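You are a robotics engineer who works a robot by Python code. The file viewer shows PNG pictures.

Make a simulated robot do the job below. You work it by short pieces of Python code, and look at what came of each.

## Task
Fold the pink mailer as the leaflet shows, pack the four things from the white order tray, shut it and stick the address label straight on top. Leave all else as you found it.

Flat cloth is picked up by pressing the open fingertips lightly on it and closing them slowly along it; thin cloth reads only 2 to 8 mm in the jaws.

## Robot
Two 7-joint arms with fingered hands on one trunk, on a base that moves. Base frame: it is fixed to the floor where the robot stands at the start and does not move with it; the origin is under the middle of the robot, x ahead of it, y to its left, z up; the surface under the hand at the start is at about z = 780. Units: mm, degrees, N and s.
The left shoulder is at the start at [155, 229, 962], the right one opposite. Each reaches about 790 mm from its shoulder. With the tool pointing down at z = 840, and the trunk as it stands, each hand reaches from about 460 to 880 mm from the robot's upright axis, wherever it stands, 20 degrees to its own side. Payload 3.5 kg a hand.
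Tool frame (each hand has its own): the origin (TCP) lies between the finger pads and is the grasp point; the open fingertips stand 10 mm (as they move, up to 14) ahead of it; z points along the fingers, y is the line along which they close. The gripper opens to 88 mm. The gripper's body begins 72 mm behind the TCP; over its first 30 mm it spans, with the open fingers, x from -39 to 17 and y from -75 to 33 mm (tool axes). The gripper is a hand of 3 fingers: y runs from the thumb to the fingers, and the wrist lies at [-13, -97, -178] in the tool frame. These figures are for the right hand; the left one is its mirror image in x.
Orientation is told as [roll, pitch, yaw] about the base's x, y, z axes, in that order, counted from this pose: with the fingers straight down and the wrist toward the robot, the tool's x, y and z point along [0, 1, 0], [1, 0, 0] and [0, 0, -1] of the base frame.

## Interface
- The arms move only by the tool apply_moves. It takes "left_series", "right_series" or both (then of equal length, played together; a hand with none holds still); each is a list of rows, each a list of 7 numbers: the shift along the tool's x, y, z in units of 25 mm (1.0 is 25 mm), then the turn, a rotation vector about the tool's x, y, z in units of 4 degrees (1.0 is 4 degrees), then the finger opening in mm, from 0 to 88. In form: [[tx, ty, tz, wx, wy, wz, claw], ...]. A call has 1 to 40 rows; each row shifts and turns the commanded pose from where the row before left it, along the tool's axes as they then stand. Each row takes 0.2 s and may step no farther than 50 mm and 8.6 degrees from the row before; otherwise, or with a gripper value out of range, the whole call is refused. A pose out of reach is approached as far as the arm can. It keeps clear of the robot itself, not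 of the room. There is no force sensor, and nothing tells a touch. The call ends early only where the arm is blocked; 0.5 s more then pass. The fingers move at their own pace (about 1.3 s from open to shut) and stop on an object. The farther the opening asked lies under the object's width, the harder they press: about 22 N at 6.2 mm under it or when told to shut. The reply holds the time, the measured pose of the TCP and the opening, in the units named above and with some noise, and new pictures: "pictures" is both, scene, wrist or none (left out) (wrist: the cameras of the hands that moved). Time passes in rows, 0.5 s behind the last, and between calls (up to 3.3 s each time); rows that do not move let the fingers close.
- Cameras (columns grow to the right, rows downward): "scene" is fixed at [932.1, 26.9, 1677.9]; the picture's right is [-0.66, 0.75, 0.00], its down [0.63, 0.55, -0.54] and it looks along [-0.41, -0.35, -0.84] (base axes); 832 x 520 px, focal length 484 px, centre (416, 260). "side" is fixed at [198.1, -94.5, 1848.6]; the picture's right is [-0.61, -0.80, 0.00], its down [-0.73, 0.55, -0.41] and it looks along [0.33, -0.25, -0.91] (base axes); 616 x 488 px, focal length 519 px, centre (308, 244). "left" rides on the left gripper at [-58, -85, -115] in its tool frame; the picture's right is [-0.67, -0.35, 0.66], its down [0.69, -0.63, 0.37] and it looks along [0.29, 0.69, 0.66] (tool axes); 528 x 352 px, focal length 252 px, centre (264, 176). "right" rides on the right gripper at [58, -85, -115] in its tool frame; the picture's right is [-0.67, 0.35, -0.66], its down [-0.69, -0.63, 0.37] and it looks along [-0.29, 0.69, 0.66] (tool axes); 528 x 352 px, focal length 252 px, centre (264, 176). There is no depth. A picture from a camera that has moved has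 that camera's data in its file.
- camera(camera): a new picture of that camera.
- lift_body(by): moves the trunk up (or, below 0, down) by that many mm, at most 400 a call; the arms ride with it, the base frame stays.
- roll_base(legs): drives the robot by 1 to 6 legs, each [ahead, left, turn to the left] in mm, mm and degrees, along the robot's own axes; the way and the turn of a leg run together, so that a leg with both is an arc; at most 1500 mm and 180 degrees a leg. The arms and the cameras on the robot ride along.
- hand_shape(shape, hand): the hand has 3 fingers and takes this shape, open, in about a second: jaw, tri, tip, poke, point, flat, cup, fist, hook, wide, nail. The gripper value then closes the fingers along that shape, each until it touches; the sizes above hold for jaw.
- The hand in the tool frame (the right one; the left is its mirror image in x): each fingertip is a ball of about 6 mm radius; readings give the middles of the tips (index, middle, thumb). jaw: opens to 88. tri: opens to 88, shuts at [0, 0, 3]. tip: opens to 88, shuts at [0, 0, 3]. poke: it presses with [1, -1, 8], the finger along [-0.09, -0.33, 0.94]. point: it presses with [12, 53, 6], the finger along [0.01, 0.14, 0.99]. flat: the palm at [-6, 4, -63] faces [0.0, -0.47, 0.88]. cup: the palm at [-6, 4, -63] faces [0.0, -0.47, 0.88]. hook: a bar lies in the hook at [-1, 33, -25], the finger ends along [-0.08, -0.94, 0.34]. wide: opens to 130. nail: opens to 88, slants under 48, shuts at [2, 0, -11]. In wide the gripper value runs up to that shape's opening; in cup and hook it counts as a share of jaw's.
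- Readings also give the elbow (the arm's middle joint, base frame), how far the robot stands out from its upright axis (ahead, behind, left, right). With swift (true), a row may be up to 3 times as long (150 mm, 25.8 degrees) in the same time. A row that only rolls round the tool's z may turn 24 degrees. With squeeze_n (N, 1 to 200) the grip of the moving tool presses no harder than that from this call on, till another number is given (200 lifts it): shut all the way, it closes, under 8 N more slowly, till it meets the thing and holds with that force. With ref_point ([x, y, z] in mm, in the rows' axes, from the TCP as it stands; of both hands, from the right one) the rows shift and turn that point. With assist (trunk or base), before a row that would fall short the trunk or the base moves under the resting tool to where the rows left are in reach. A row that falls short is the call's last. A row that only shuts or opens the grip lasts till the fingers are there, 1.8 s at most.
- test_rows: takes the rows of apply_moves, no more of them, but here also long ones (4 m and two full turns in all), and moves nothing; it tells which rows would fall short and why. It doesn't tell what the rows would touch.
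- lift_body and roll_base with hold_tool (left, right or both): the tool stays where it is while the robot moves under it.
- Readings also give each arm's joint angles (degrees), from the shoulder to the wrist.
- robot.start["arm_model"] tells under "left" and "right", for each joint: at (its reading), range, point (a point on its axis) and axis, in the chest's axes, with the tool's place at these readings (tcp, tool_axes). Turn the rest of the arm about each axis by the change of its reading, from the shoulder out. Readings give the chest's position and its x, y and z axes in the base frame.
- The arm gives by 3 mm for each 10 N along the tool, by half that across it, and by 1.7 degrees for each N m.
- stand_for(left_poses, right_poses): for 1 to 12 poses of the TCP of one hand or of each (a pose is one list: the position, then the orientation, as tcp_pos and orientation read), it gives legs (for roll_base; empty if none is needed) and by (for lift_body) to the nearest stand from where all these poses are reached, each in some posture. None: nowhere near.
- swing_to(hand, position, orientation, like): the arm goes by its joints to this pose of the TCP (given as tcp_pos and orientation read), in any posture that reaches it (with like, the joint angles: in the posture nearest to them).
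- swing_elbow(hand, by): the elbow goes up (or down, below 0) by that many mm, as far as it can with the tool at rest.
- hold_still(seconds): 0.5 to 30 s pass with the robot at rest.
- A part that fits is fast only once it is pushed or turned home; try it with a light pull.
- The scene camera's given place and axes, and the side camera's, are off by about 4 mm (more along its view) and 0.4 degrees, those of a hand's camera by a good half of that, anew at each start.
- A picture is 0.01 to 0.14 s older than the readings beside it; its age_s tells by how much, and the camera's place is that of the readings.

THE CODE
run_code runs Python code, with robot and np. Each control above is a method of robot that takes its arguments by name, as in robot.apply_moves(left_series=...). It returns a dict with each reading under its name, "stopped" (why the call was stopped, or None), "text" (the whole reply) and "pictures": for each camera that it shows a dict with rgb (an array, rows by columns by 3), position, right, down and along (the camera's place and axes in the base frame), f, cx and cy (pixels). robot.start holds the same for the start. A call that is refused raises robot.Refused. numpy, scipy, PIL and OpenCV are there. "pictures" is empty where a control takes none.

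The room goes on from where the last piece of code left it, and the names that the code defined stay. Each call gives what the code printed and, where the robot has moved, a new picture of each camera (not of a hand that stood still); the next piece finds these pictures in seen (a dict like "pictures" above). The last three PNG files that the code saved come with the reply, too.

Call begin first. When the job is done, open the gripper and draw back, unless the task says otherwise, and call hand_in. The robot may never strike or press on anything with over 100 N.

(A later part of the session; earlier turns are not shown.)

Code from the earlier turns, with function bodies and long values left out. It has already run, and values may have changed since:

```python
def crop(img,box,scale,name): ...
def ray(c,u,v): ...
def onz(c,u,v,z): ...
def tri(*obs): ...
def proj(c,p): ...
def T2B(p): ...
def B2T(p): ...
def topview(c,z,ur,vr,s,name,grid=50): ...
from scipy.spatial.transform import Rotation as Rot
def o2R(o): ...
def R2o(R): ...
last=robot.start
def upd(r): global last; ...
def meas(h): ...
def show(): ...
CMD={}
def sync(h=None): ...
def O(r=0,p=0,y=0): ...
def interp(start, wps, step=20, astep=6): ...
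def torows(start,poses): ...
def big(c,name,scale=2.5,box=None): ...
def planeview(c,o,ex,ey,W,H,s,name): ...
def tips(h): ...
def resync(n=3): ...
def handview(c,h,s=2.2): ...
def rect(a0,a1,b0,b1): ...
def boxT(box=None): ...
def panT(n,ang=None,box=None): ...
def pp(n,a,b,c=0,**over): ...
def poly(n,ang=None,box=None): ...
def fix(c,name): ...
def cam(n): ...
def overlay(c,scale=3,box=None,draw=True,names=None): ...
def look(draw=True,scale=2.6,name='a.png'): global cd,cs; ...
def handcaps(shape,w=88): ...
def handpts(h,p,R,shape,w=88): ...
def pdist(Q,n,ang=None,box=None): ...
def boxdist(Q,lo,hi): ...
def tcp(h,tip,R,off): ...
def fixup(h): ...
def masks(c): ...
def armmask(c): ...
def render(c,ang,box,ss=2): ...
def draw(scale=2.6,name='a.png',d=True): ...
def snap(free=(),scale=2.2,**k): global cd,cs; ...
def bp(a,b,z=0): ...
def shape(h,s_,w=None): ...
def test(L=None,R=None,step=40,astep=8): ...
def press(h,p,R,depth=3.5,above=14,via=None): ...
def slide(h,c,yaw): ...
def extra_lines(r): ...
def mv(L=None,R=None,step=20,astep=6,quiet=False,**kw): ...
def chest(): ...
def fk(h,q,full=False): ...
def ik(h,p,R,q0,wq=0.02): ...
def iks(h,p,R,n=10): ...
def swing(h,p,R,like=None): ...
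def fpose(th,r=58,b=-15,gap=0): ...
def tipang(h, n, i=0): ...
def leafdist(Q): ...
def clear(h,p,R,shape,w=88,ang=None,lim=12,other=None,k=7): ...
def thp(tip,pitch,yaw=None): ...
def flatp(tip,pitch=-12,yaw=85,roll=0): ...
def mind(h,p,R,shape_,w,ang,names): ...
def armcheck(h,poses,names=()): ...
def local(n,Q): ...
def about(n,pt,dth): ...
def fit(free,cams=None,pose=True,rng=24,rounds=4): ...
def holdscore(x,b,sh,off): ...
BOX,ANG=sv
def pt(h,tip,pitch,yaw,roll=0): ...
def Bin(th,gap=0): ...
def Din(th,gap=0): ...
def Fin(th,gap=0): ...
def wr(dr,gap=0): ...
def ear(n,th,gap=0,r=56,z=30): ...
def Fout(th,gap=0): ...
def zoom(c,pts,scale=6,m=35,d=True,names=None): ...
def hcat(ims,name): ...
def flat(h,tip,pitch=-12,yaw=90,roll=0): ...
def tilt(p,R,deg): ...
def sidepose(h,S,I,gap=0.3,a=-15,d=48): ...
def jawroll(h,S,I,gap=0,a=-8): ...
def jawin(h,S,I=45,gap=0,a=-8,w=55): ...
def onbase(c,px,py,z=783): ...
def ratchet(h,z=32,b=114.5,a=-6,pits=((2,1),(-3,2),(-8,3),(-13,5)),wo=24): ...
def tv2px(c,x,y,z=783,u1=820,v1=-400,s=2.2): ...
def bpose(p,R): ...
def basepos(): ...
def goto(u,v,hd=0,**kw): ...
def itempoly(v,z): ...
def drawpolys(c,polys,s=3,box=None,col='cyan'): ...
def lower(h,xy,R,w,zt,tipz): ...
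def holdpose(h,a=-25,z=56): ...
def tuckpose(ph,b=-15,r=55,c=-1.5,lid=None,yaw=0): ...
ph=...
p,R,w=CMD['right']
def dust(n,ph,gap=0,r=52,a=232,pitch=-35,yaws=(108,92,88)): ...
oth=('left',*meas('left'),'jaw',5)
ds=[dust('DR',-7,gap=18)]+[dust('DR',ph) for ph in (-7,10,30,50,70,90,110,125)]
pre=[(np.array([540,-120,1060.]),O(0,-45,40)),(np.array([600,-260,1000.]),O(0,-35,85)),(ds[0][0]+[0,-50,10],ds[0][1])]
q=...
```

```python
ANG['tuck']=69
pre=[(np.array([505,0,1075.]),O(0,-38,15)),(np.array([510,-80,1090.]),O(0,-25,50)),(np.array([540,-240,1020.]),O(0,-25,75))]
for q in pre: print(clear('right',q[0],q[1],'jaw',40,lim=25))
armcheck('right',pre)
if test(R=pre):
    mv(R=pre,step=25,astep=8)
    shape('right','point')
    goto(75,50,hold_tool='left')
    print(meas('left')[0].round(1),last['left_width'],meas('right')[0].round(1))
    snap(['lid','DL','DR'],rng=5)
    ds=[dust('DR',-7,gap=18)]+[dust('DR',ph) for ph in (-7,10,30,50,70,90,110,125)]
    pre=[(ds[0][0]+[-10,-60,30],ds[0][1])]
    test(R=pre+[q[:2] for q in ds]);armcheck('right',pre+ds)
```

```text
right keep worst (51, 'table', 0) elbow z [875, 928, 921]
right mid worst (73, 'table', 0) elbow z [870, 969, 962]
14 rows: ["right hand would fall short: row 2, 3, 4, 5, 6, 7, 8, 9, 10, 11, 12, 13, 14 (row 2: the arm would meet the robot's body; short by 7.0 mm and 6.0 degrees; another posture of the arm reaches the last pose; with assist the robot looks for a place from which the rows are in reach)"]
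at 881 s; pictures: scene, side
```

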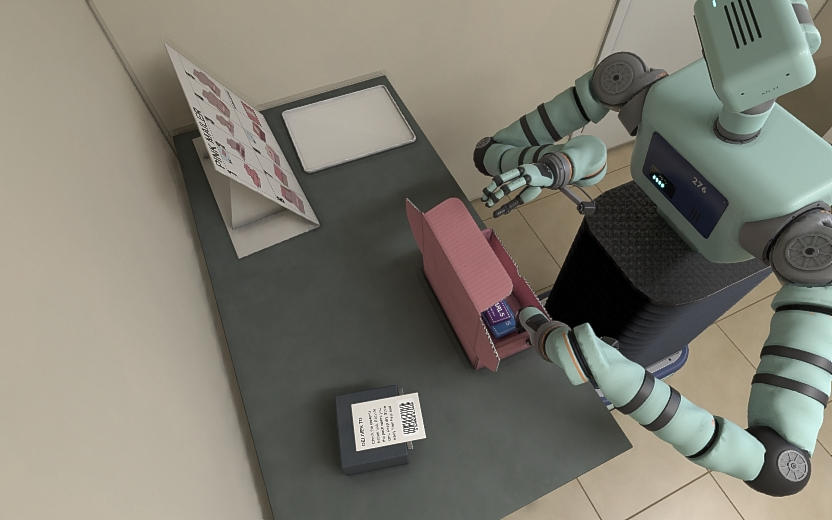

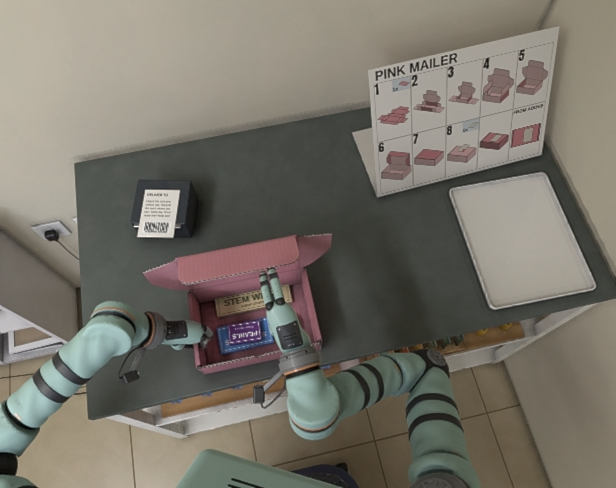

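```python
cands=[[(np.array([515,25,1085.]),O(0,-58,3)),(np.array([585,10,1105.]),O(0,-42,8)),(np.array([630,-130,1105.]),O(0,-30,40)),(np.array([600,-280,1020.]),O(0,-28,78))],
[(np.array([525,40,1090.]),O(0,-63,0)),(np.array([610,20,1100.]),O(0,-50,5)),(np.array([650,-130,1095.]),O(0,-35,35)),(np.array([600,-280,1020.]),O(0,-28,78))]]
for pre in cands:
    print([clear('right',q[0],q[1],'jaw',40,lim=25) for q in pre]);armcheck('right',pre,names=['tuck','DR'])
    if test(R=pre): break
else: pre=None
```

```text
['', '', '', '']
right keep worst (49, 'table', 0) elbow z [877, 919, 946, 980]
right mid worst (46, 'table', 0) elbow z [836, 890, 953, 993]
15 rows: ['every row is in reach']
at 881 s; pictures: scene, side
```

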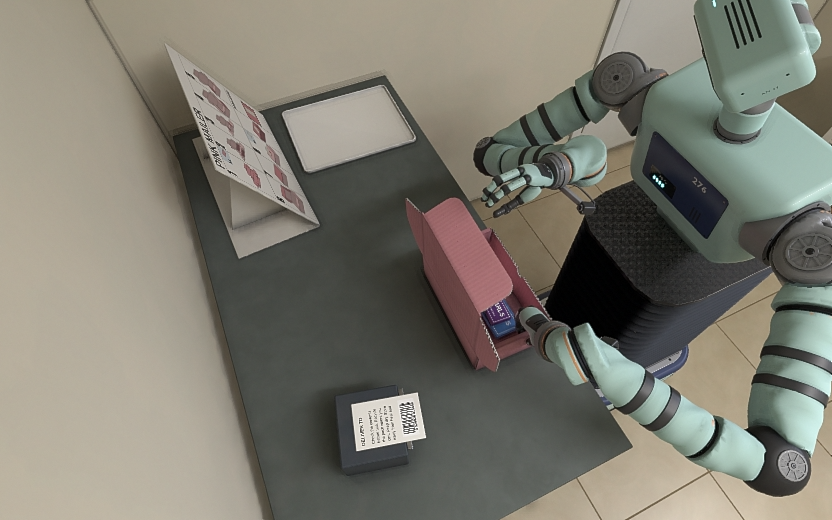

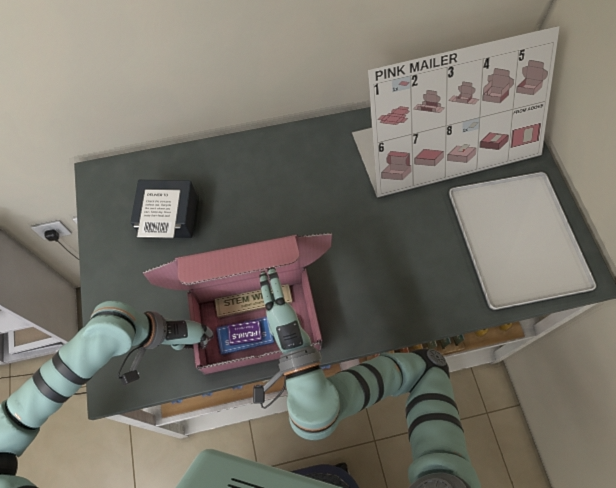

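```python
mv(R=pre,step=25,astep=8)
shape('right','point')
print(B2T(last['right_elbow']).round())
goto(78,45,hold_tool='left')
CMD['left']=(CMD['left'][0],CMD['left'][1],0)
print(meas('left')[0].round(1),last['left_width'],meas('right')[0].round(1))
snap(['lid','DL','DR'],rng=5)
ds=[dust('DR',-7,gap=18)]+[dust('DR',ph) for ph in (-7,10,30,50,70,90,110,125)]
pre=[(ds[0][0]+[-5,-60,30],ds[0][1])]
test(R=pre+[q[:2] for q in ds]);armcheck('right',pre+ds)
```

```text
right at [ 598.1 -281.5 1021. ] [ -0.4 -27.9  77.8] err [-1.9 -1.5  1. ] w 40.0 q [67, 52, 18, 62, 154, -143, -1]
[ 347. -360.  978.]
base [79. 48.] 0.2 None []
[497.1 158.8 836.3] 1.1 [ 661.6 -306.3 1019.5]
fit 6489 {'u': 522.4, 'v': 41.3, 'yaw': -0.3, 'lid': 0.8, 'DL': 2.7, 'DR': -6.9}
14 rows: ['right hand would fall short: row 2, 3, 4 (row 2: joint 5 at its end (1 is at the shoulder); short by 10.0 mm and 3.0 degrees; another posture of the arm reaches the last pose; with assist the robot looks for a place from which the rows are in reach)']
right keep worst (8, 'table', 9) elbow z [-936, -931, -913, -899, 875, 850, 834, 825, 819, 816]
right mid worst (62, 'table', 4) elbow z [-938, -933, -915, -901, 896, 890, 888, 888, 887, 887]
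at 890 s; pictures: scene, right, side, a.png
```

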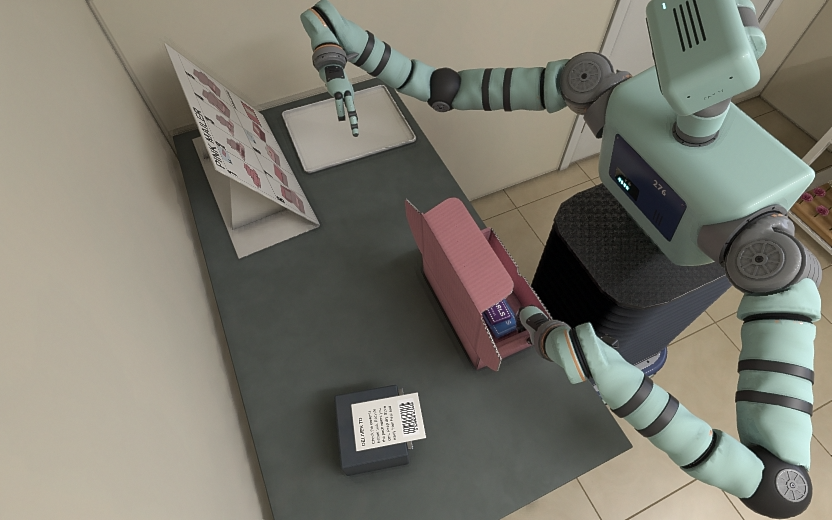

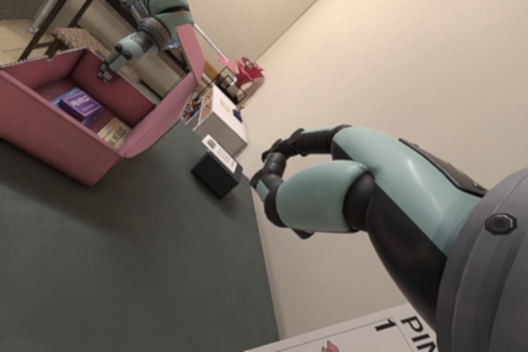

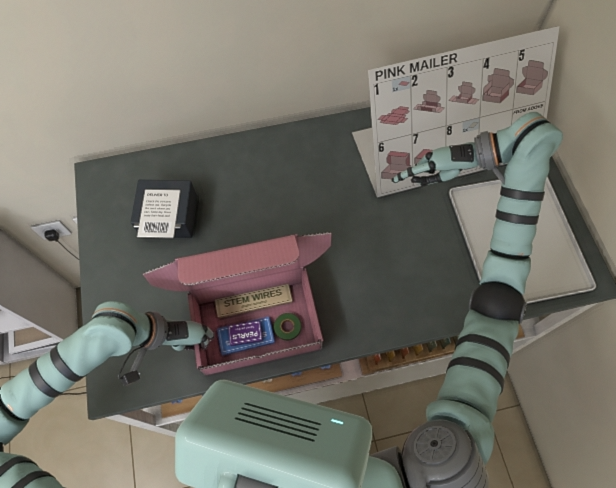

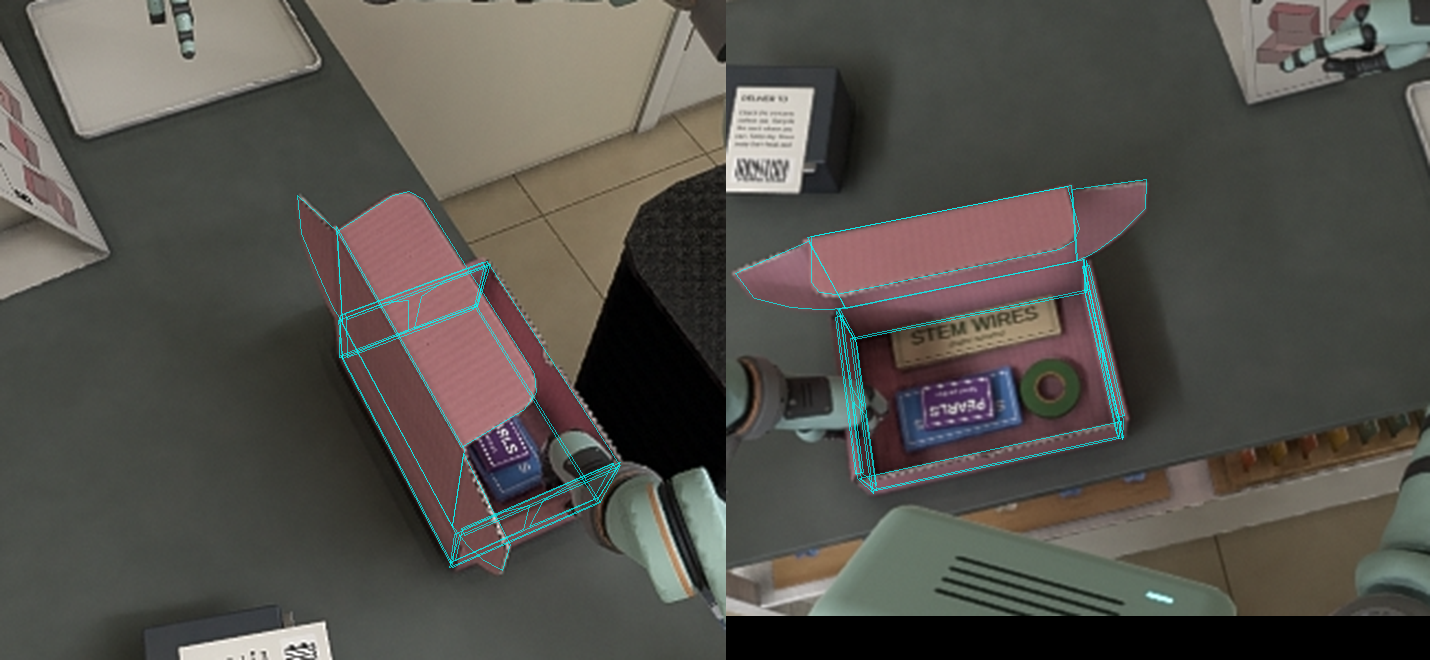

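```python
P=[(np.array([580,-280,980.]),O(0,-15,75))]
armcheck('right',P)
if test(R=P):
    mv(R=P,step=20)
    r=upd(robot.swing_elbow(hand='right',by=110));sync('right');print(extra_lines(r),B2T(last['right_elbow']).round(),np.round(last['right_joint angles']))
    for pitch,yaws in ((-22,(100,90,85)),(-18,(92,85,80))):
        ds=[dust('DR',-7,gap=16,pitch=pitch,yaws=yaws)]+[dust('DR',ph,pitch=pitch,yaws=yaws) for ph in (-7,10,30,50,70,90,110,125)]
        pre=[(ds[0][0]+[-5,-55,30],ds[0][1])]
        for q in ds: print(q[3],q[0].round(),clear('right',q[0],q[1],'point',88,ang=q[3],lim=8))
        test(R=pre+[q[:2] for q in ds]);armcheck('right',pre+ds)
```

```text
right keep worst (98, 'table', 0) elbow z [924]
right mid worst (148, 'table', 0) elbow z [964]
3 rows: ['every row is in reach']
right at [ 580.2 -282.7  981.9] [  0.1 -14.9  74.8] err [ 0.2 -2.7  1.9] w 80.6 q [47, 57, 17, 94, 151, -131, 7]
[] [ 288. -475. 1041.] [ 44.  85.  -9.  94. 158. -93. -26.]
{'DR': -7} [ 656. -164.  915.] 
{'DR': -7} [ 640. -166.  916.] DR/idx1:-0.5 DR/idx2:-0.0 DR/idx0:1.9
{'DR': 10} [ 624. -168.  917.] DR/idx2:-0.0 DR/idx1:1.1 DR/idx0:5.9
{'DR': 30} [ 603. -165.  918.] DR/idx2:0.0 DR/idx1:2.8
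{'DR': 50} [ 585. -156.  919.] DR/idx2:0.0 DR/idx1:4.2
{'DR': 70} [ 571. -143.  919.] DR/idx2:-0.0 DR/idx1:5.3
{'DR': 90} [ 564. -125.  919.] DR/idx2:-0.0 DR/idx1:5.9
{'DR': 110} [ 564. -107.  919.] DR/idx2:-0.0 DR/idx1:5.7
{'DR': 125} [567. -95. 919.] DR/idx2:0.0 DR/idx1:5.2
14 rows: ['every row is in reach']
right keep worst (24, 'table', 9) elbow z [-960, 932, 922, 910, 893, 878, 866, 858, 852, 850]
right mid worst (111, 'table', 1) elbow z [-963, 949, 951, 950, 947, 944, 944, 944, 945, 945]
{'DR': -7} [ 649. -168.  919.] 
{'DR': -7} [ 634. -169.  920.] DR/idx1:-2.0 DR/idx0:-1.4 DR/idx2:-0.9
{'DR': 10} [ 617. -171.  920.] DR/idx2:-0.0 DR/idx1:0.2 DR/idx0:2.7
{'DR': 30} [ 597. -168.  921.] DR/idx2:0.0 DR/idx1:1.8 DR/idx0:7.4
{'DR': 50} [ 580. -159.  922.] DR/idx2:-0.0 DR/idx1:3.3
{'DR': 70} [ 567. -145.  923.] DR/idx2:-0.0 DR/idx1:4.4
{'DR': 90} [ 560. -127.  923.] DR/idx2:-0.0 DR/idx1:5.1
{'DR': 110} [ 559. -109.  923.] DR/idx2:0.0 DR/idx1:5.2
{'DR': 125} [562. -97. 923.] DR/idx2:0.0 DR/idx1:4.8
13 rows: ['every row is in reach']
right keep worst (130, 'table', 9) elbow z [1001, 976, 973, 971, 969, 967, 965, 963, 960, 958]
right mid worst (126, 'table', 2) elbow z [995, 966, 963, 961, 960, 961, 963, 965, 966, 968]
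at 893 s; pictures: scene, right, side
```

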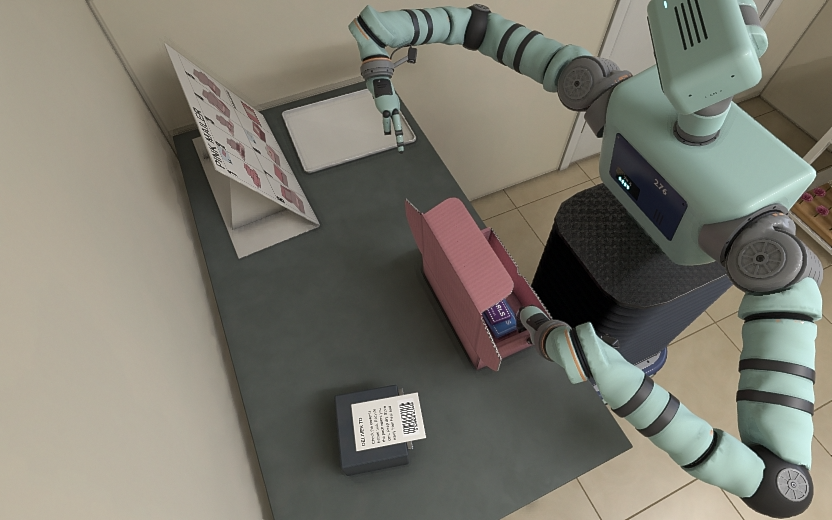

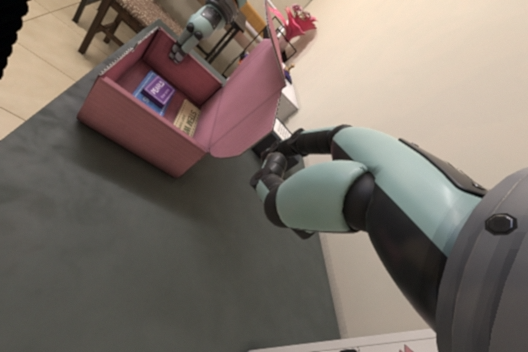

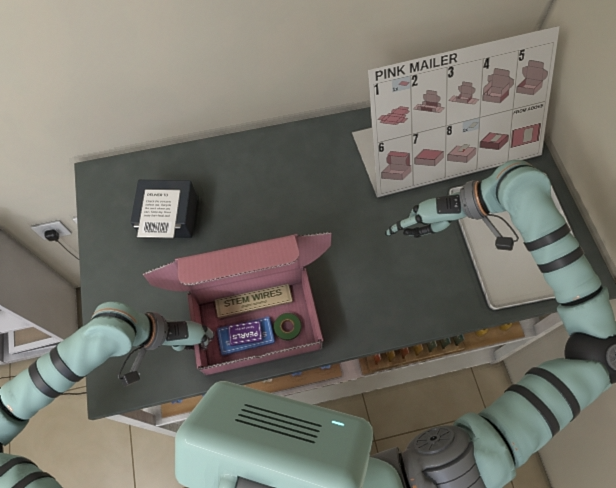

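```python
p,R,w=CMD['left'];mv(L=[(p+[0,0,-2],R,0)],step=3,squeeze_n=18,quiet=True)
BOX['c'][1]=42.5
kw=dict(pitch=-18,yaws=(92,85,80),a=224,r=51)
ds=[dust('DR',-7,gap=16,**kw)]+[dust('DR',ph,**kw) for ph in (-7,5,15,25,35,50)]
pre=[(ds[0][0]+[-5,-55,30],ds[0][1])]
mv(R=pre,step=20,quiet=True);fixup('right')
mv(R=[ds[0][:2]],step=12)
mv(R=[q[:2] for q in ds[1:]],step=5,astep=3)
ANG['DR']=35;ANG['lid']=6
snap(['lid','DR'],rng=20)
print(local('DR',tips('right'))[0].round(1),B2T(last['right_elbow']).round())
```

```text
right at [ 645.9 -164.3  912.2] [ -0.2 -18.   91.9] err [-3.1  1.1  1.5] w 80.6 q [63, 58, -25, 80, 149, -101, -31]
right at [ 577.2 -157.9  912.6] [ -0.2 -17.9  86.1] err [-2.8 -0.8 -1.5] w 0.4 q [49, 67, -17, 103, 142, -86, -25]
fit 7382 {'u': 505.2, 'v': 35.8, 'yaw': -7.9, 'lid': 4.3, 'DR': 7.0}
[ 222.6 -132.4   -7.9] [ 338. -439.  967.]
at 900 s; pictures: scene, right, side, a.png
```

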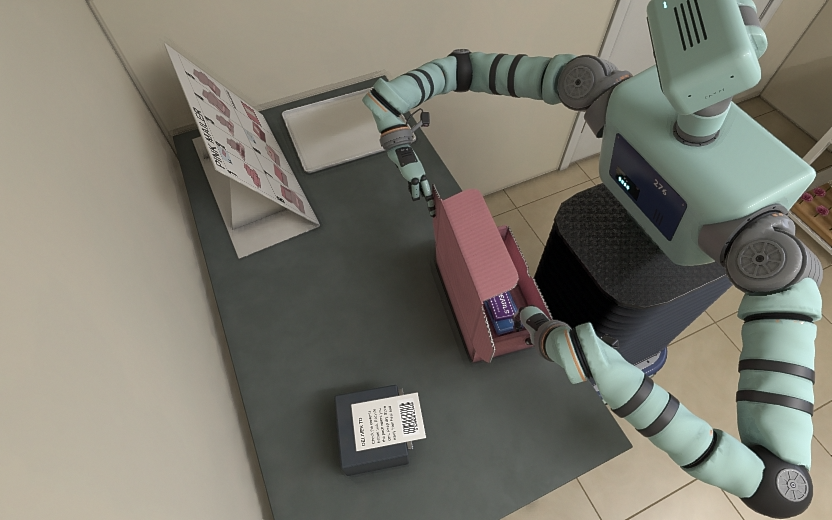

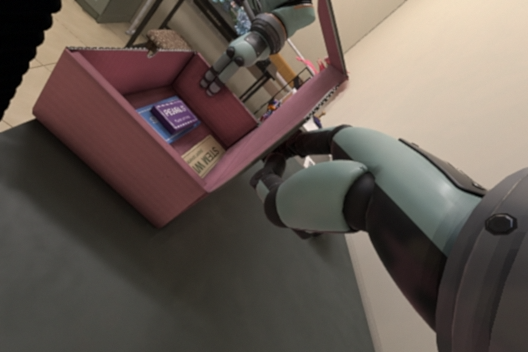

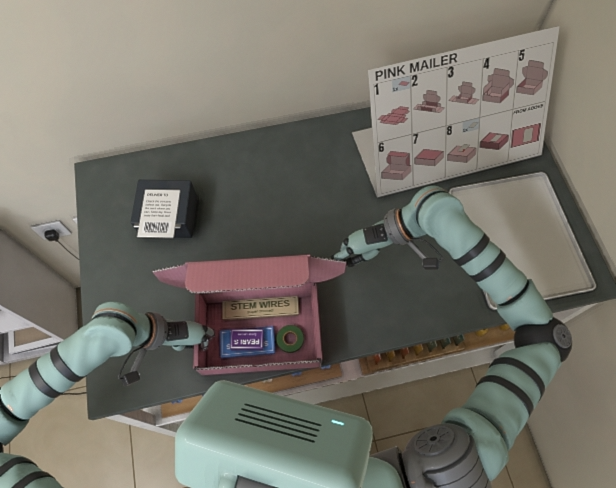

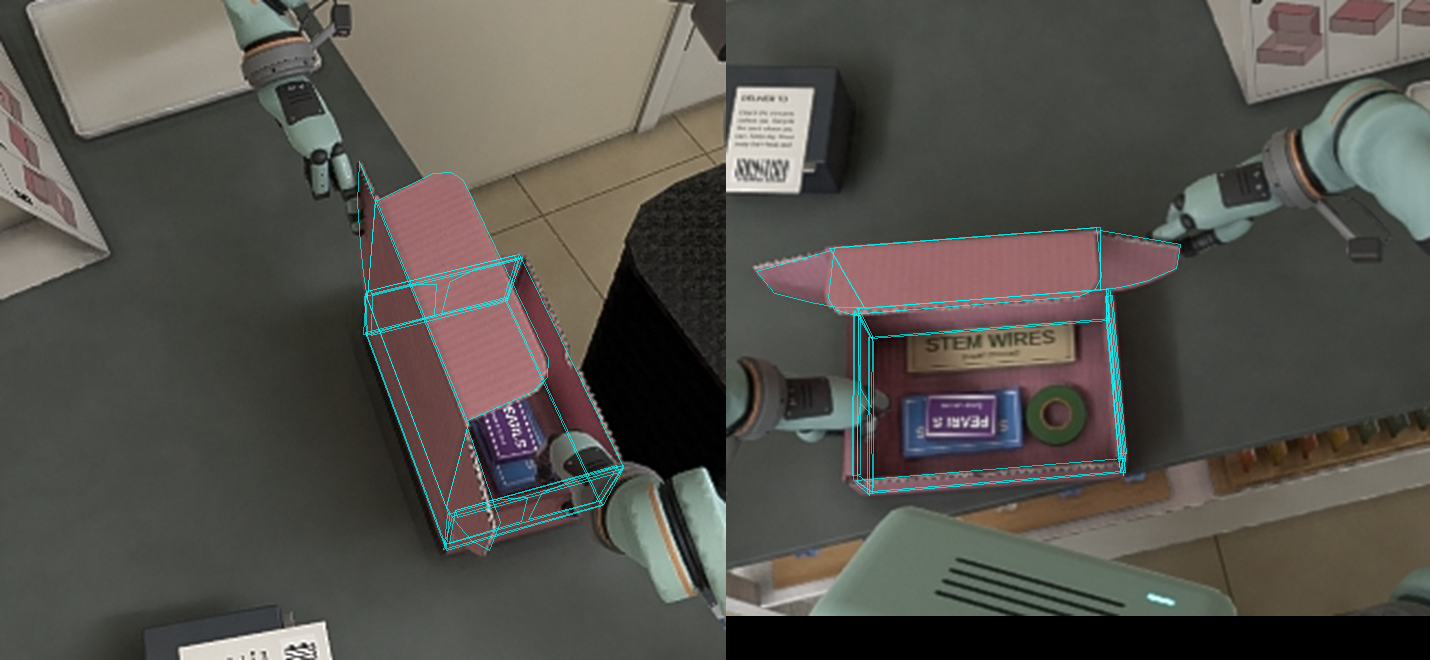

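```python
p,R,w=CMD['right']
mv(R=[(p+[30,-5,0],R),(p+[35,-70,30],R)],step=10,quiet=True)
mv(L=[(None,None,36)],quiet=True)
p,R,w=CMD['left'];mv(L=[(p+[0,0,55],R)],step=12,quiet=True)
ANG['DR']=-2;ANG['lid']=2
snap(['lid','DR','DL'],rng=10)
def holdfar(h,a=-35,z=56,lean=20):
    s_=1 if h=='left' else -1
    return bp(a,-s_*115.5,z),Rot.from_rotvec(np.radians(-lean)*boxT()[:3,1]).as_matrix()@O(0,-4,-s_*90+BOX['yaw'])
hl=holdfar('left')
print(hl[0].round(),hl[1].round(2),clear('left',*hl,'jaw',34,lim=25,k=14))
Lp=[(bp(-70,60,135),hl[1],34),(bp(-65,-115,125),hl[1],34),(hl[0]-45*hl[1][:,2],hl[1],34),hl]
for q in Lp: print(clear('left',q[0],q[1],'jaw',34,lim=20))
test(L=Lp);armcheck('left',[q[:2] for q in Lp],names=['DL','tuck','SL','F'])
```

```text
fit 7248 {'u': 505.2, 'v': 36.4, 'yaw': -9.2, 'lid': 2.0, 'DR': -1.0, 'DL': 5.2}
[452. -72. 839.] [[ 0.93 -0.18  0.33]
 [-0.15 -0.98 -0.12]
 [ 0.34  0.07 -0.94]] SR/idx1:10.9 IR/thb2:11.4 SR/idx0:11.8 SR/idx2:11.8 PR/idx1:12.1 PR/idx0:12.4 SR/mid2:12.9 IR/thb1:13.6 FeR/idx1:13.9 SR/mid1:13.9 PR/idx2:14.5 FeR/idx2:14.8 FeR/thb2:15.0 FeR/idx0:15.3



SR/idx1:10.9 IR/thb2:11.4 SR/idx0:11.8 SR/idx2:11.8 PR/idx1:12.1 PR/idx0:12.4 SR/mid2:12.9
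11 rows: ['every row is in reach']
left keep worst (2, 'table', 2) elbow z [840, 840, 822, 802]
left mid worst (54, 'tuck', 3) elbow z [933, 969, 977, 957]
at 906 s; pictures: scene, right, left, side, a.png
```

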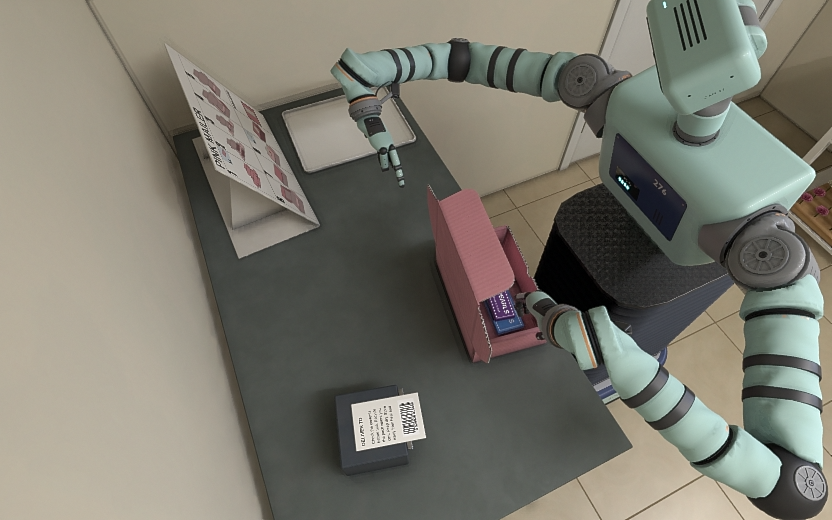

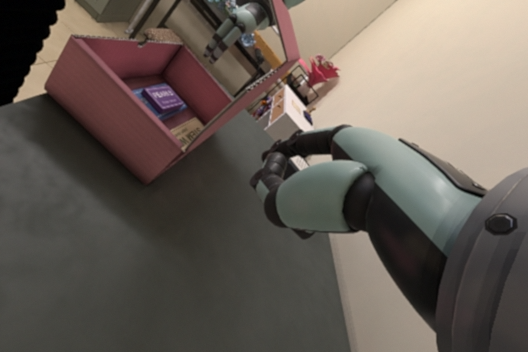

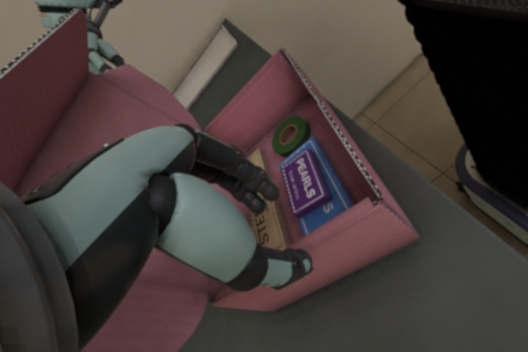

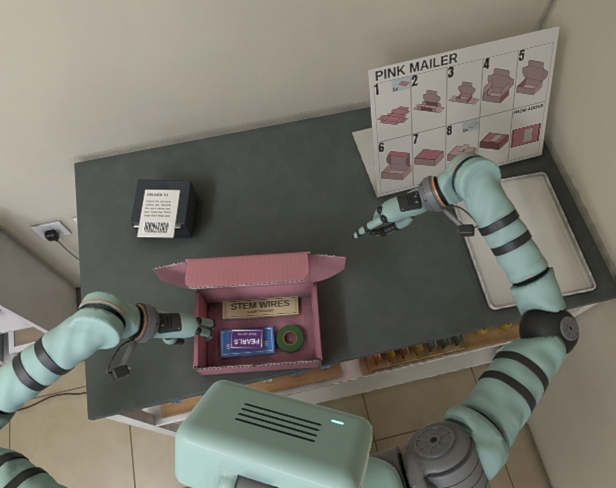

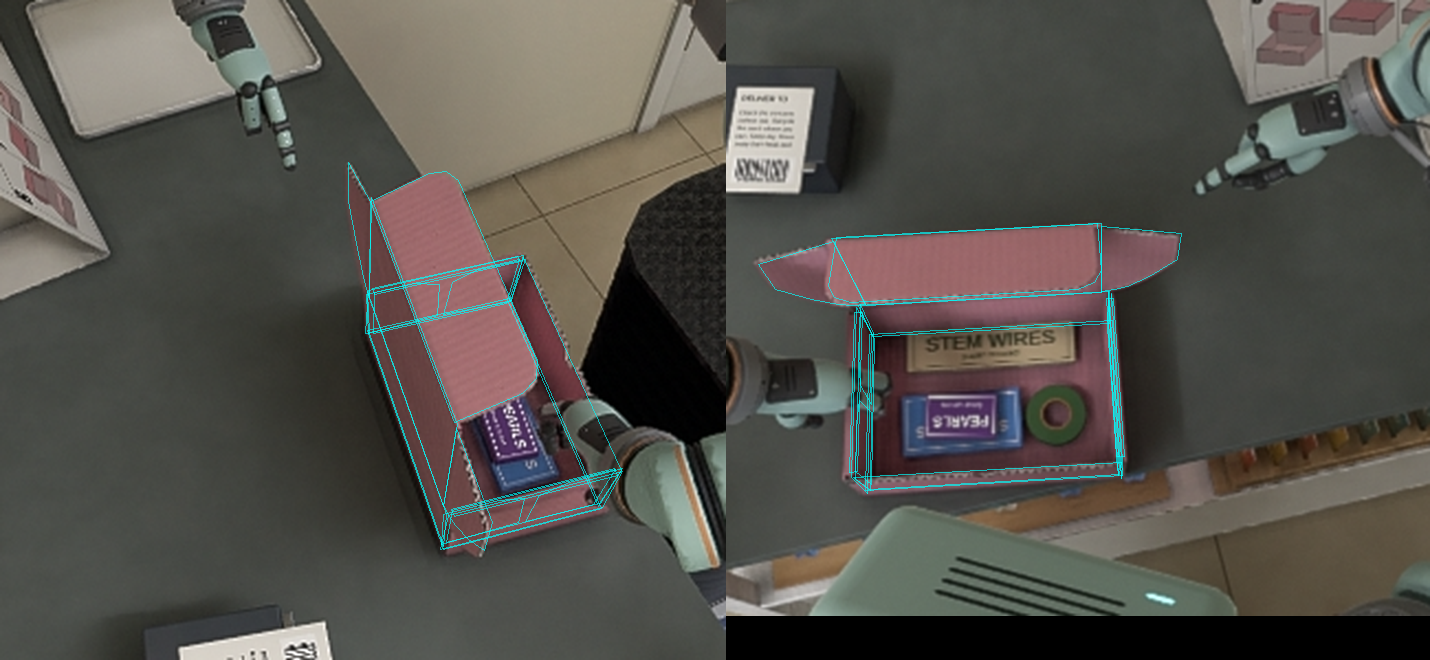

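```python
p,R,w=CMD['left'];mv(L=[(p+[0,0,35],R)],step=15,quiet=True)
goto(35,25)
print(B2T(last['left_elbow']).round(),meas('left')[0].round(),meas('right')[0].round())
hl=holdfar('left',a=-33,lean=12)
print(clear('left',*hl,'jaw',34,lim=25,k=20))
Lp=[(bp(-55,60,135),hl[1],34),(bp(-52,-115,125),hl[1],34),(hl[0]-45*hl[1][:,2],hl[1],34),hl]
for q in Lp[:3]: print(clear('left',q[0],q[1],'jaw',34,lim=25))
test(L=Lp);armcheck('left',[q[:2] for q in Lp],names=['DL','tuck','SL','F'])
ds=[dust('DR',0,gap=16,**kw)]+[dust('DR',ph,**kw) for ph in (0,15,30,50,70,90,110,125)]
oth=('left',*hl,'jaw',8)
for q in ds[-3:]: print(q[3],q[0].round(),clear('right',q[0],q[1],'point',88,ang=q[3],lim=8,other=oth))
test(R=[q[:2] for q in ds]);armcheck('right',ds)
```

```text
base [30. 20.] 0.0 None []
[ 328.  489. 1025.] [452. 134. 923.] [ 566. -252.  945.]
SR/idx1:10.9 IR/thb2:11.4 SR/idx2:11.8 PR/idx1:12.4 SR/idx0:12.9 SR/mid2:12.9 PR/idx0:13.3 IR/thb1:13.6 FeR/idx1:13.9 SR/mid1:13.9 PR/idx2:14.2 FeR/idx2:14.8 FeR/thb2:15.0 PR/mid1:15.6 FeR/mid2:15.9 PR/thb1:16.0 PR/mid2:16.1 FeR/idx0:16.4 PR/thb2:16.5 FeR/mid1:16.9


PR/idx2:22.6 SR/idx2:22.9 PR/mid2:24.5 IR/thb2:24.8 PR/thb2:24.8
10 rows: ['every row is in reach']
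left keep worst (28, 'tuck', 3) elbow z [1004, 987, 969, 939]
left mid worst (28, 'tuck', 3) elbow z [1011, 1008, 998, 970]
{'DR': 90} [ 515. -136.  914.] DR/idx2:-0.0 DR/idx1:5.1
{'DR': 110} [ 517. -118.  914.] DR/idx2:-0.0 DR/idx1:5.1
{'DR': 125} [ 522. -106.  914.] DR/idx2:0.0 DR/idx1:4.7
10 rows: ['every row is in reach']
right keep worst (145, 'tray', 0) elbow z [966, 965, 964, 964, 964, 963, 962, 959, 957]
right mid worst (140, 'table', 0) elbow z [959, 956, 955, 957, 960, 965, 970, 973, 976]
at 909 s; pictures: scene, right, left, side
```

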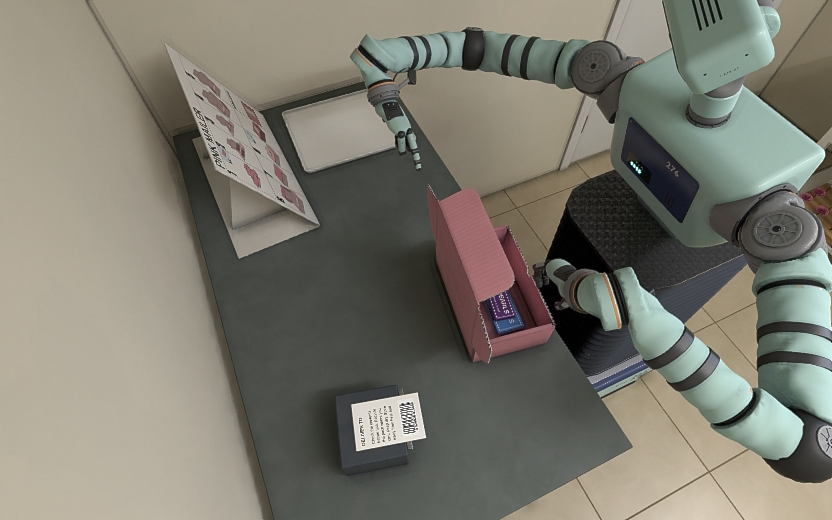

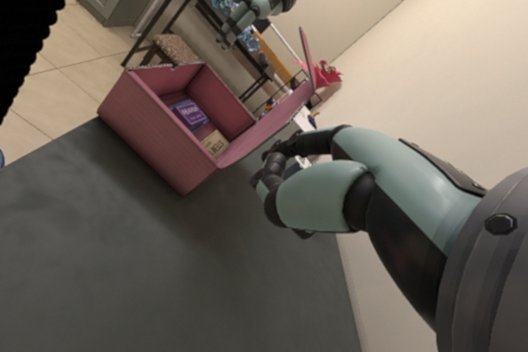

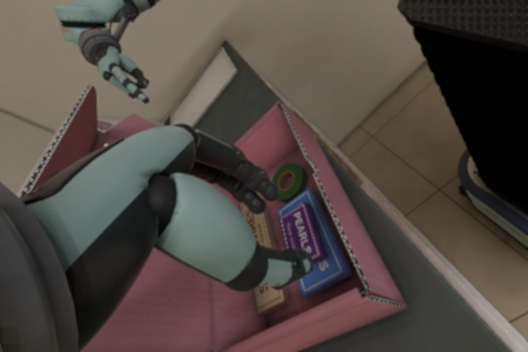

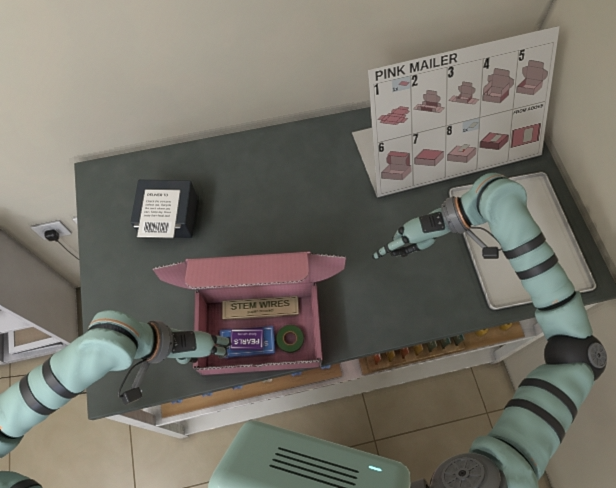

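```python
hl=holdfar('left',a=-33,lean=15)
Lp=[(bp(-57,60,135),hl[1],36),(bp(-54,-115,125),hl[1],36),(hl[0]-45*hl[1][:,2],hl[1],36)]
mv(L=Lp,step=22,quiet=True);fixup('left')
mv(L=[hl],step=10)
mv(L=[(None,None,0)],squeeze_n=20)
print(local('base',tips('left')).round(1),B2T(last['left_elbow']).round())
p,R,w=CMD['left'];Rz=Rot.from_euler('z',4,degrees=True).as_matrix()
mv(L=[(p+[14,0,0],Rz@R)],step=4,quiet=True)
p,R,w=CMD['left'];mv(L=[(p+[0,0,-3],R)],step=3)
BOX['c'][0]+=7;BOX['yaw']+=3.5
snap(['lid','DR','DL'],rng=6)
```

```text
left at [454.6 -73.3 838.1] [  14.7   -4.3 -100.7] err [ 0.6 -1.  -0.9] w 36.5 q [76, 31, -58, 114, 86, -72, 7]
left at [454.5 -72.2 838.8] [  14.7   -4.  -100.4] err [ 0.4  0.1 -0.2] w 3.3 q [77, 31, -58, 114, 86, -73, 7]
[[ -36.1 -121.3   51.9]
 [ -23.  -122.6   54.6]
 [ -30.9 -104.8   52.5]] [414. 320. 948.]
left at [468.8 -74.2 837.1] [ 15.   -3.7 -96.4] err [ 0.7 -1.9  1.1] w 2.0 q [77, 31, -58, 112, 83, -73, 10]
fit 5342 {'u': 512.2, 'v': 39.2, 'yaw': -4.4, 'lid': 2.0, 'DR': -2.0, 'DL': 3.2}
at 917 s; pictures: scene, left, side, a.png
```

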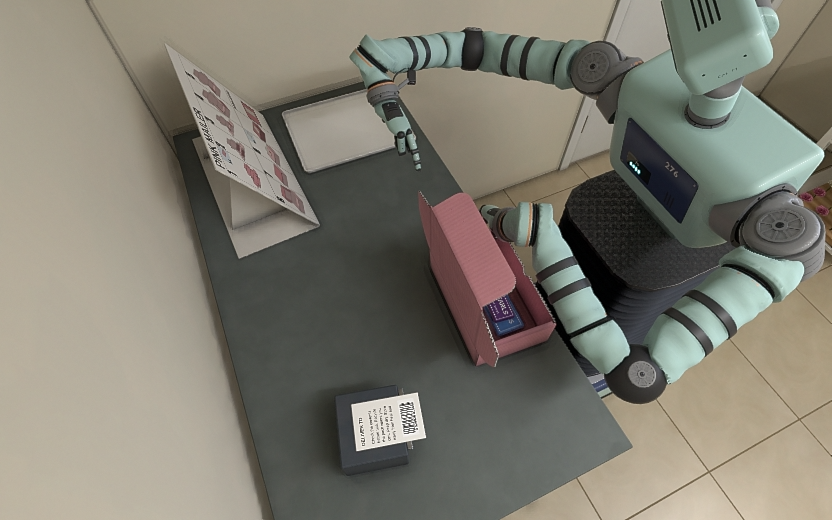

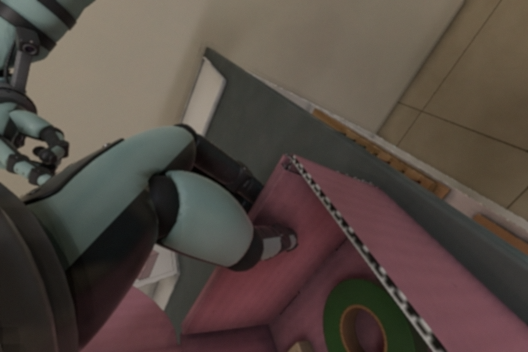

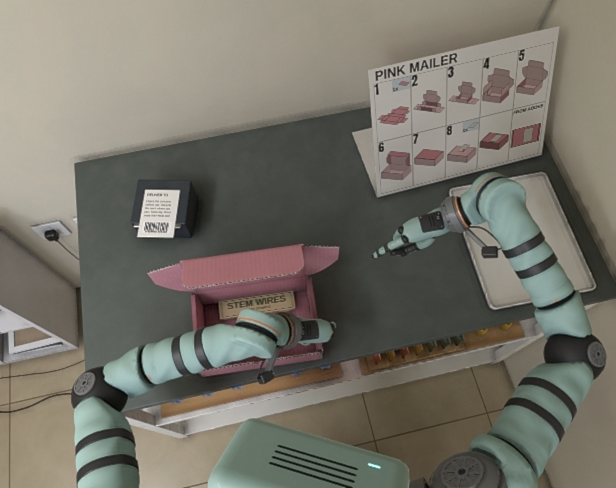

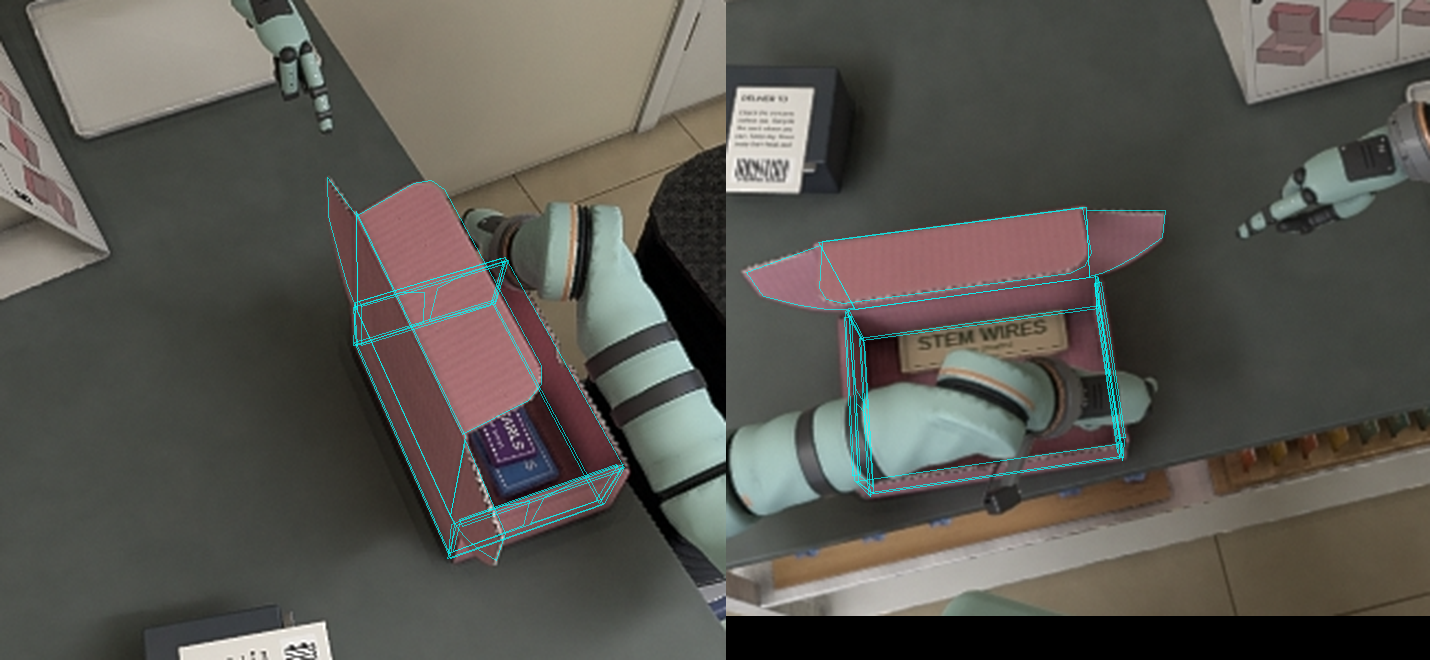

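```python
BOX['c'][1]=40.5
ds=[dust('DR',-2,gap=16,**kw)]+[dust('DR',ph,**kw) for ph in (-2,8,18,28,38,50)]
pre=[(ds[0][0]+[-3,-55,25],ds[0][1])]
armcheck('right',pre+ds)
if test(R=pre+[q[:2] for q in ds]):
    mv(R=pre,step=20,quiet=True);fixup('right')
    mv(R=[ds[0][:2]],step=12)
    mv(R=[q[:2] for q in ds[1:]],step=5,astep=3)
    ANG['DR']=28;ANG['lid']=8
    snap(['lid','DR'],rng=20)
    print(local('DR',tips('right'))[0].round(1),B2T(last['right_elbow']).round())
```

```text
right keep worst (139, 'table', 1) elbow z [992, 970, 967, 965, 963, 962, 961, 959]
right mid worst (127, 'table', 2) elbow z [984, 958, 954, 953, 952, 952, 953, 954]
10 rows: ['every row is in reach']
right at [ 618.1 -179.6  911.3] [ -0.2 -18.   87.6] err [ 0.7 -1.6 -0.2] w 0.4 q [65, 56, -25, 78, 144, -98, -30]
right at [ 555.6 -162.7  912.3] [  0.  -18.2  81.3] err [ 2.  -0.2 -1.2] w 80.7 q [53, 63, -20, 102, 135, -83, -21]
fit 4430 {'u': 508.9, 'v': 39.4, 'yaw': -4.0, 'lid': 15.5, 'DR': 25.2}
[ 226.7 -148.9   -8.9] [ 309. -450.  961.]
at 923 s; pictures: scene, right, side, a.png
```

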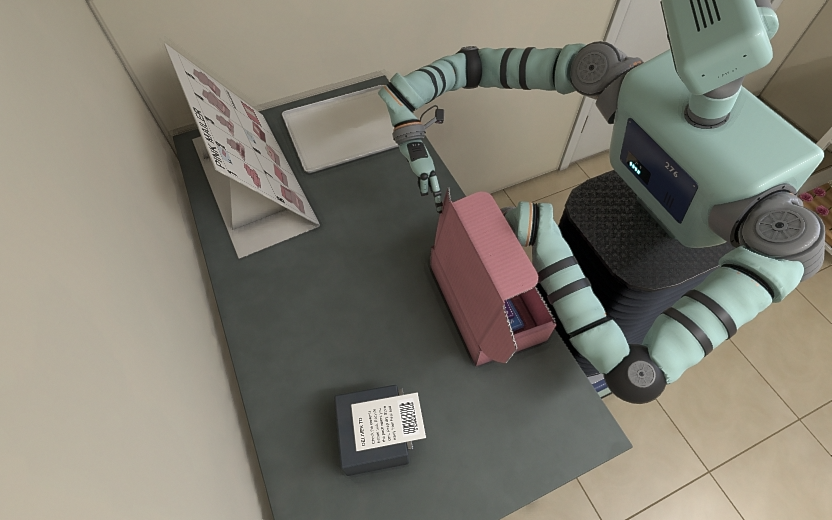

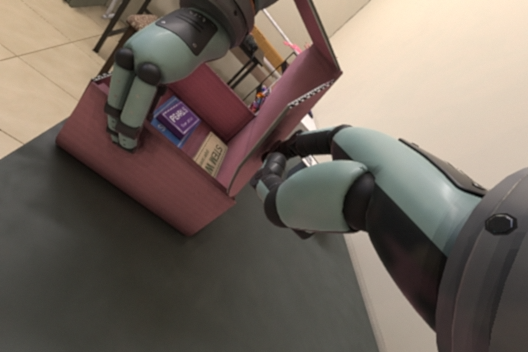

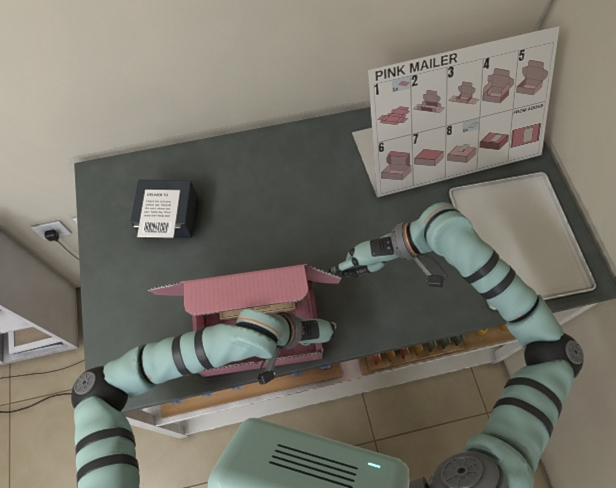

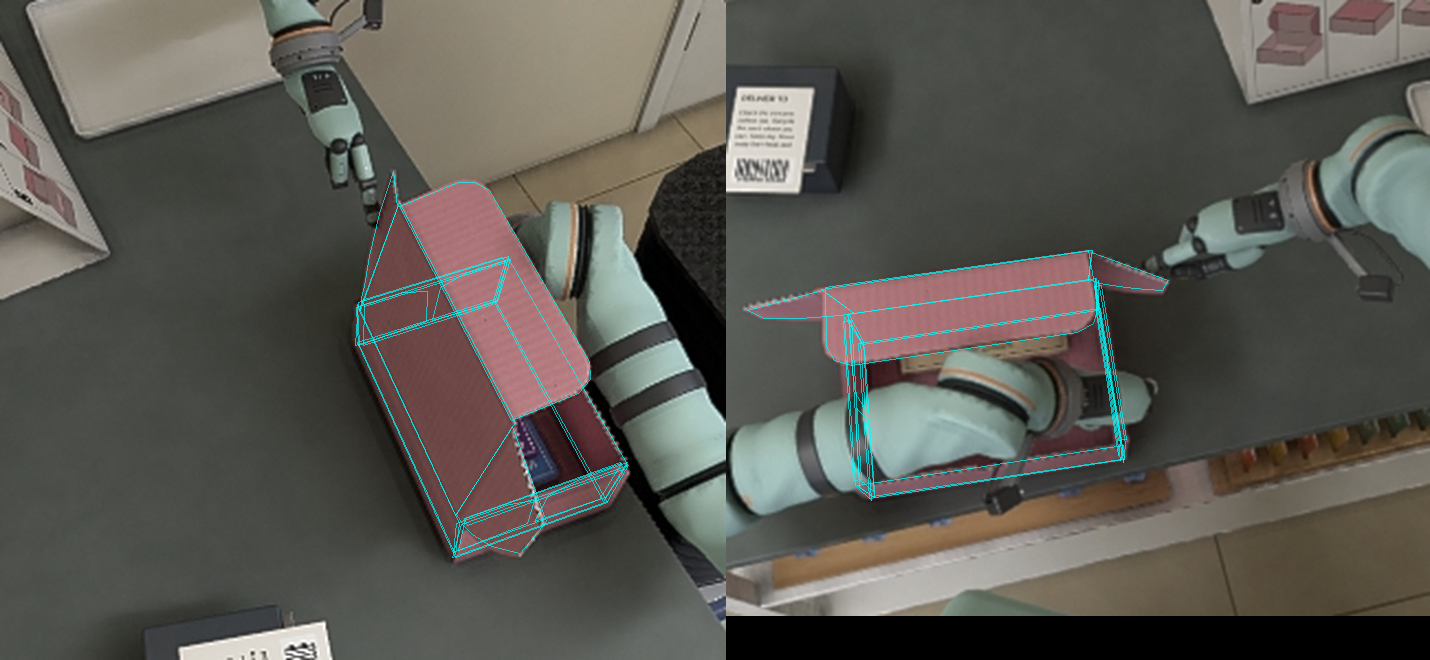

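```python
def dust(n,ph,gap=0,r=55,a=210,pitch=-18,yaws=(92,85,80),lid=2):
    h='right' if n=='DR' else 'left';s_=-1 if h=='right' else 1;ang={n:ph,'lid':lid}
    tip=pp(n,a,s_*(108+r),-9-gap,**ang)
    yaw=np.interp(ph,[0,60,125],yaws)
    return pt(h,tip,pitch,-s_*yaw)+(None,ang)
mv(R=[dust('DR',12,gap=18,lid=4)[:2]],step=8,quiet=True)
ANG['DR']=10;ANG['lid']=4
snap(['lid','DR'],rng=12)
fixup('right')
sched=[(ANG['DR'],ANG['lid']),(22,10),(34,12),(46,12),(58,10),(70,7)]
ds=[dust('DR',ph,lid=l) for ph,l in sched]
oth=('left',*meas('left'),'jaw',5)
for q in ds: print(q[3],clear('right',q[0],q[1],'point',88,ang=q[3],lim=8,other=oth))
mv(R=[q[:2] for q in ds],step=5,astep=3)
ANG['DR']=65;ANG['lid']=8
snap(['lid','DR'],rng=20)
print(local('DR',tips('right'))[0].round(1),B2T(last['right_elbow']).round())
```

```text
fit 5220 {'u': 507.1, 'v': 41.6, 'yaw': -4.5, 'lid': 8.2, 'DR': 2.5}
{'DR': np.float64(2.5), 'lid': np.float64(8.25)} DR/idx2:0.0 DR/idx1:0.9 DR/idx0:5.6
{'DR': 22, 'lid': 10} DR/idx2:-0.0 DR/idx1:2.8
{'DR': 34, 'lid': 12} DR/idx2:0.0 DR/idx1:3.9
{'DR': 46, 'lid': 12} DR/idx2:-0.0 DR/idx1:4.5
{'DR': 58, 'lid': 10} DR/idx2:-0.0 DR/idx1:4.7
{'DR': 70, 'lid': 7} DR/idx2:-0.0 DR/idx1:4.8
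right at [ 525.9 -148.   895.9] [  0.1 -17.8  80.3] err [-1.  -0.5  0.3] w 80.7 q [48, 64, -19, 110, 130, -77, -18]
fit 4722 {'u': 511.1, 'v': 42.4, 'yaw': -3.1, 'lid': 12.7, 'DR': 67.8}
[ 214.8 -166.5  -11.3] [ 290. -456.  951.]
at 929 s; pictures: scene, right, side, a.png
```

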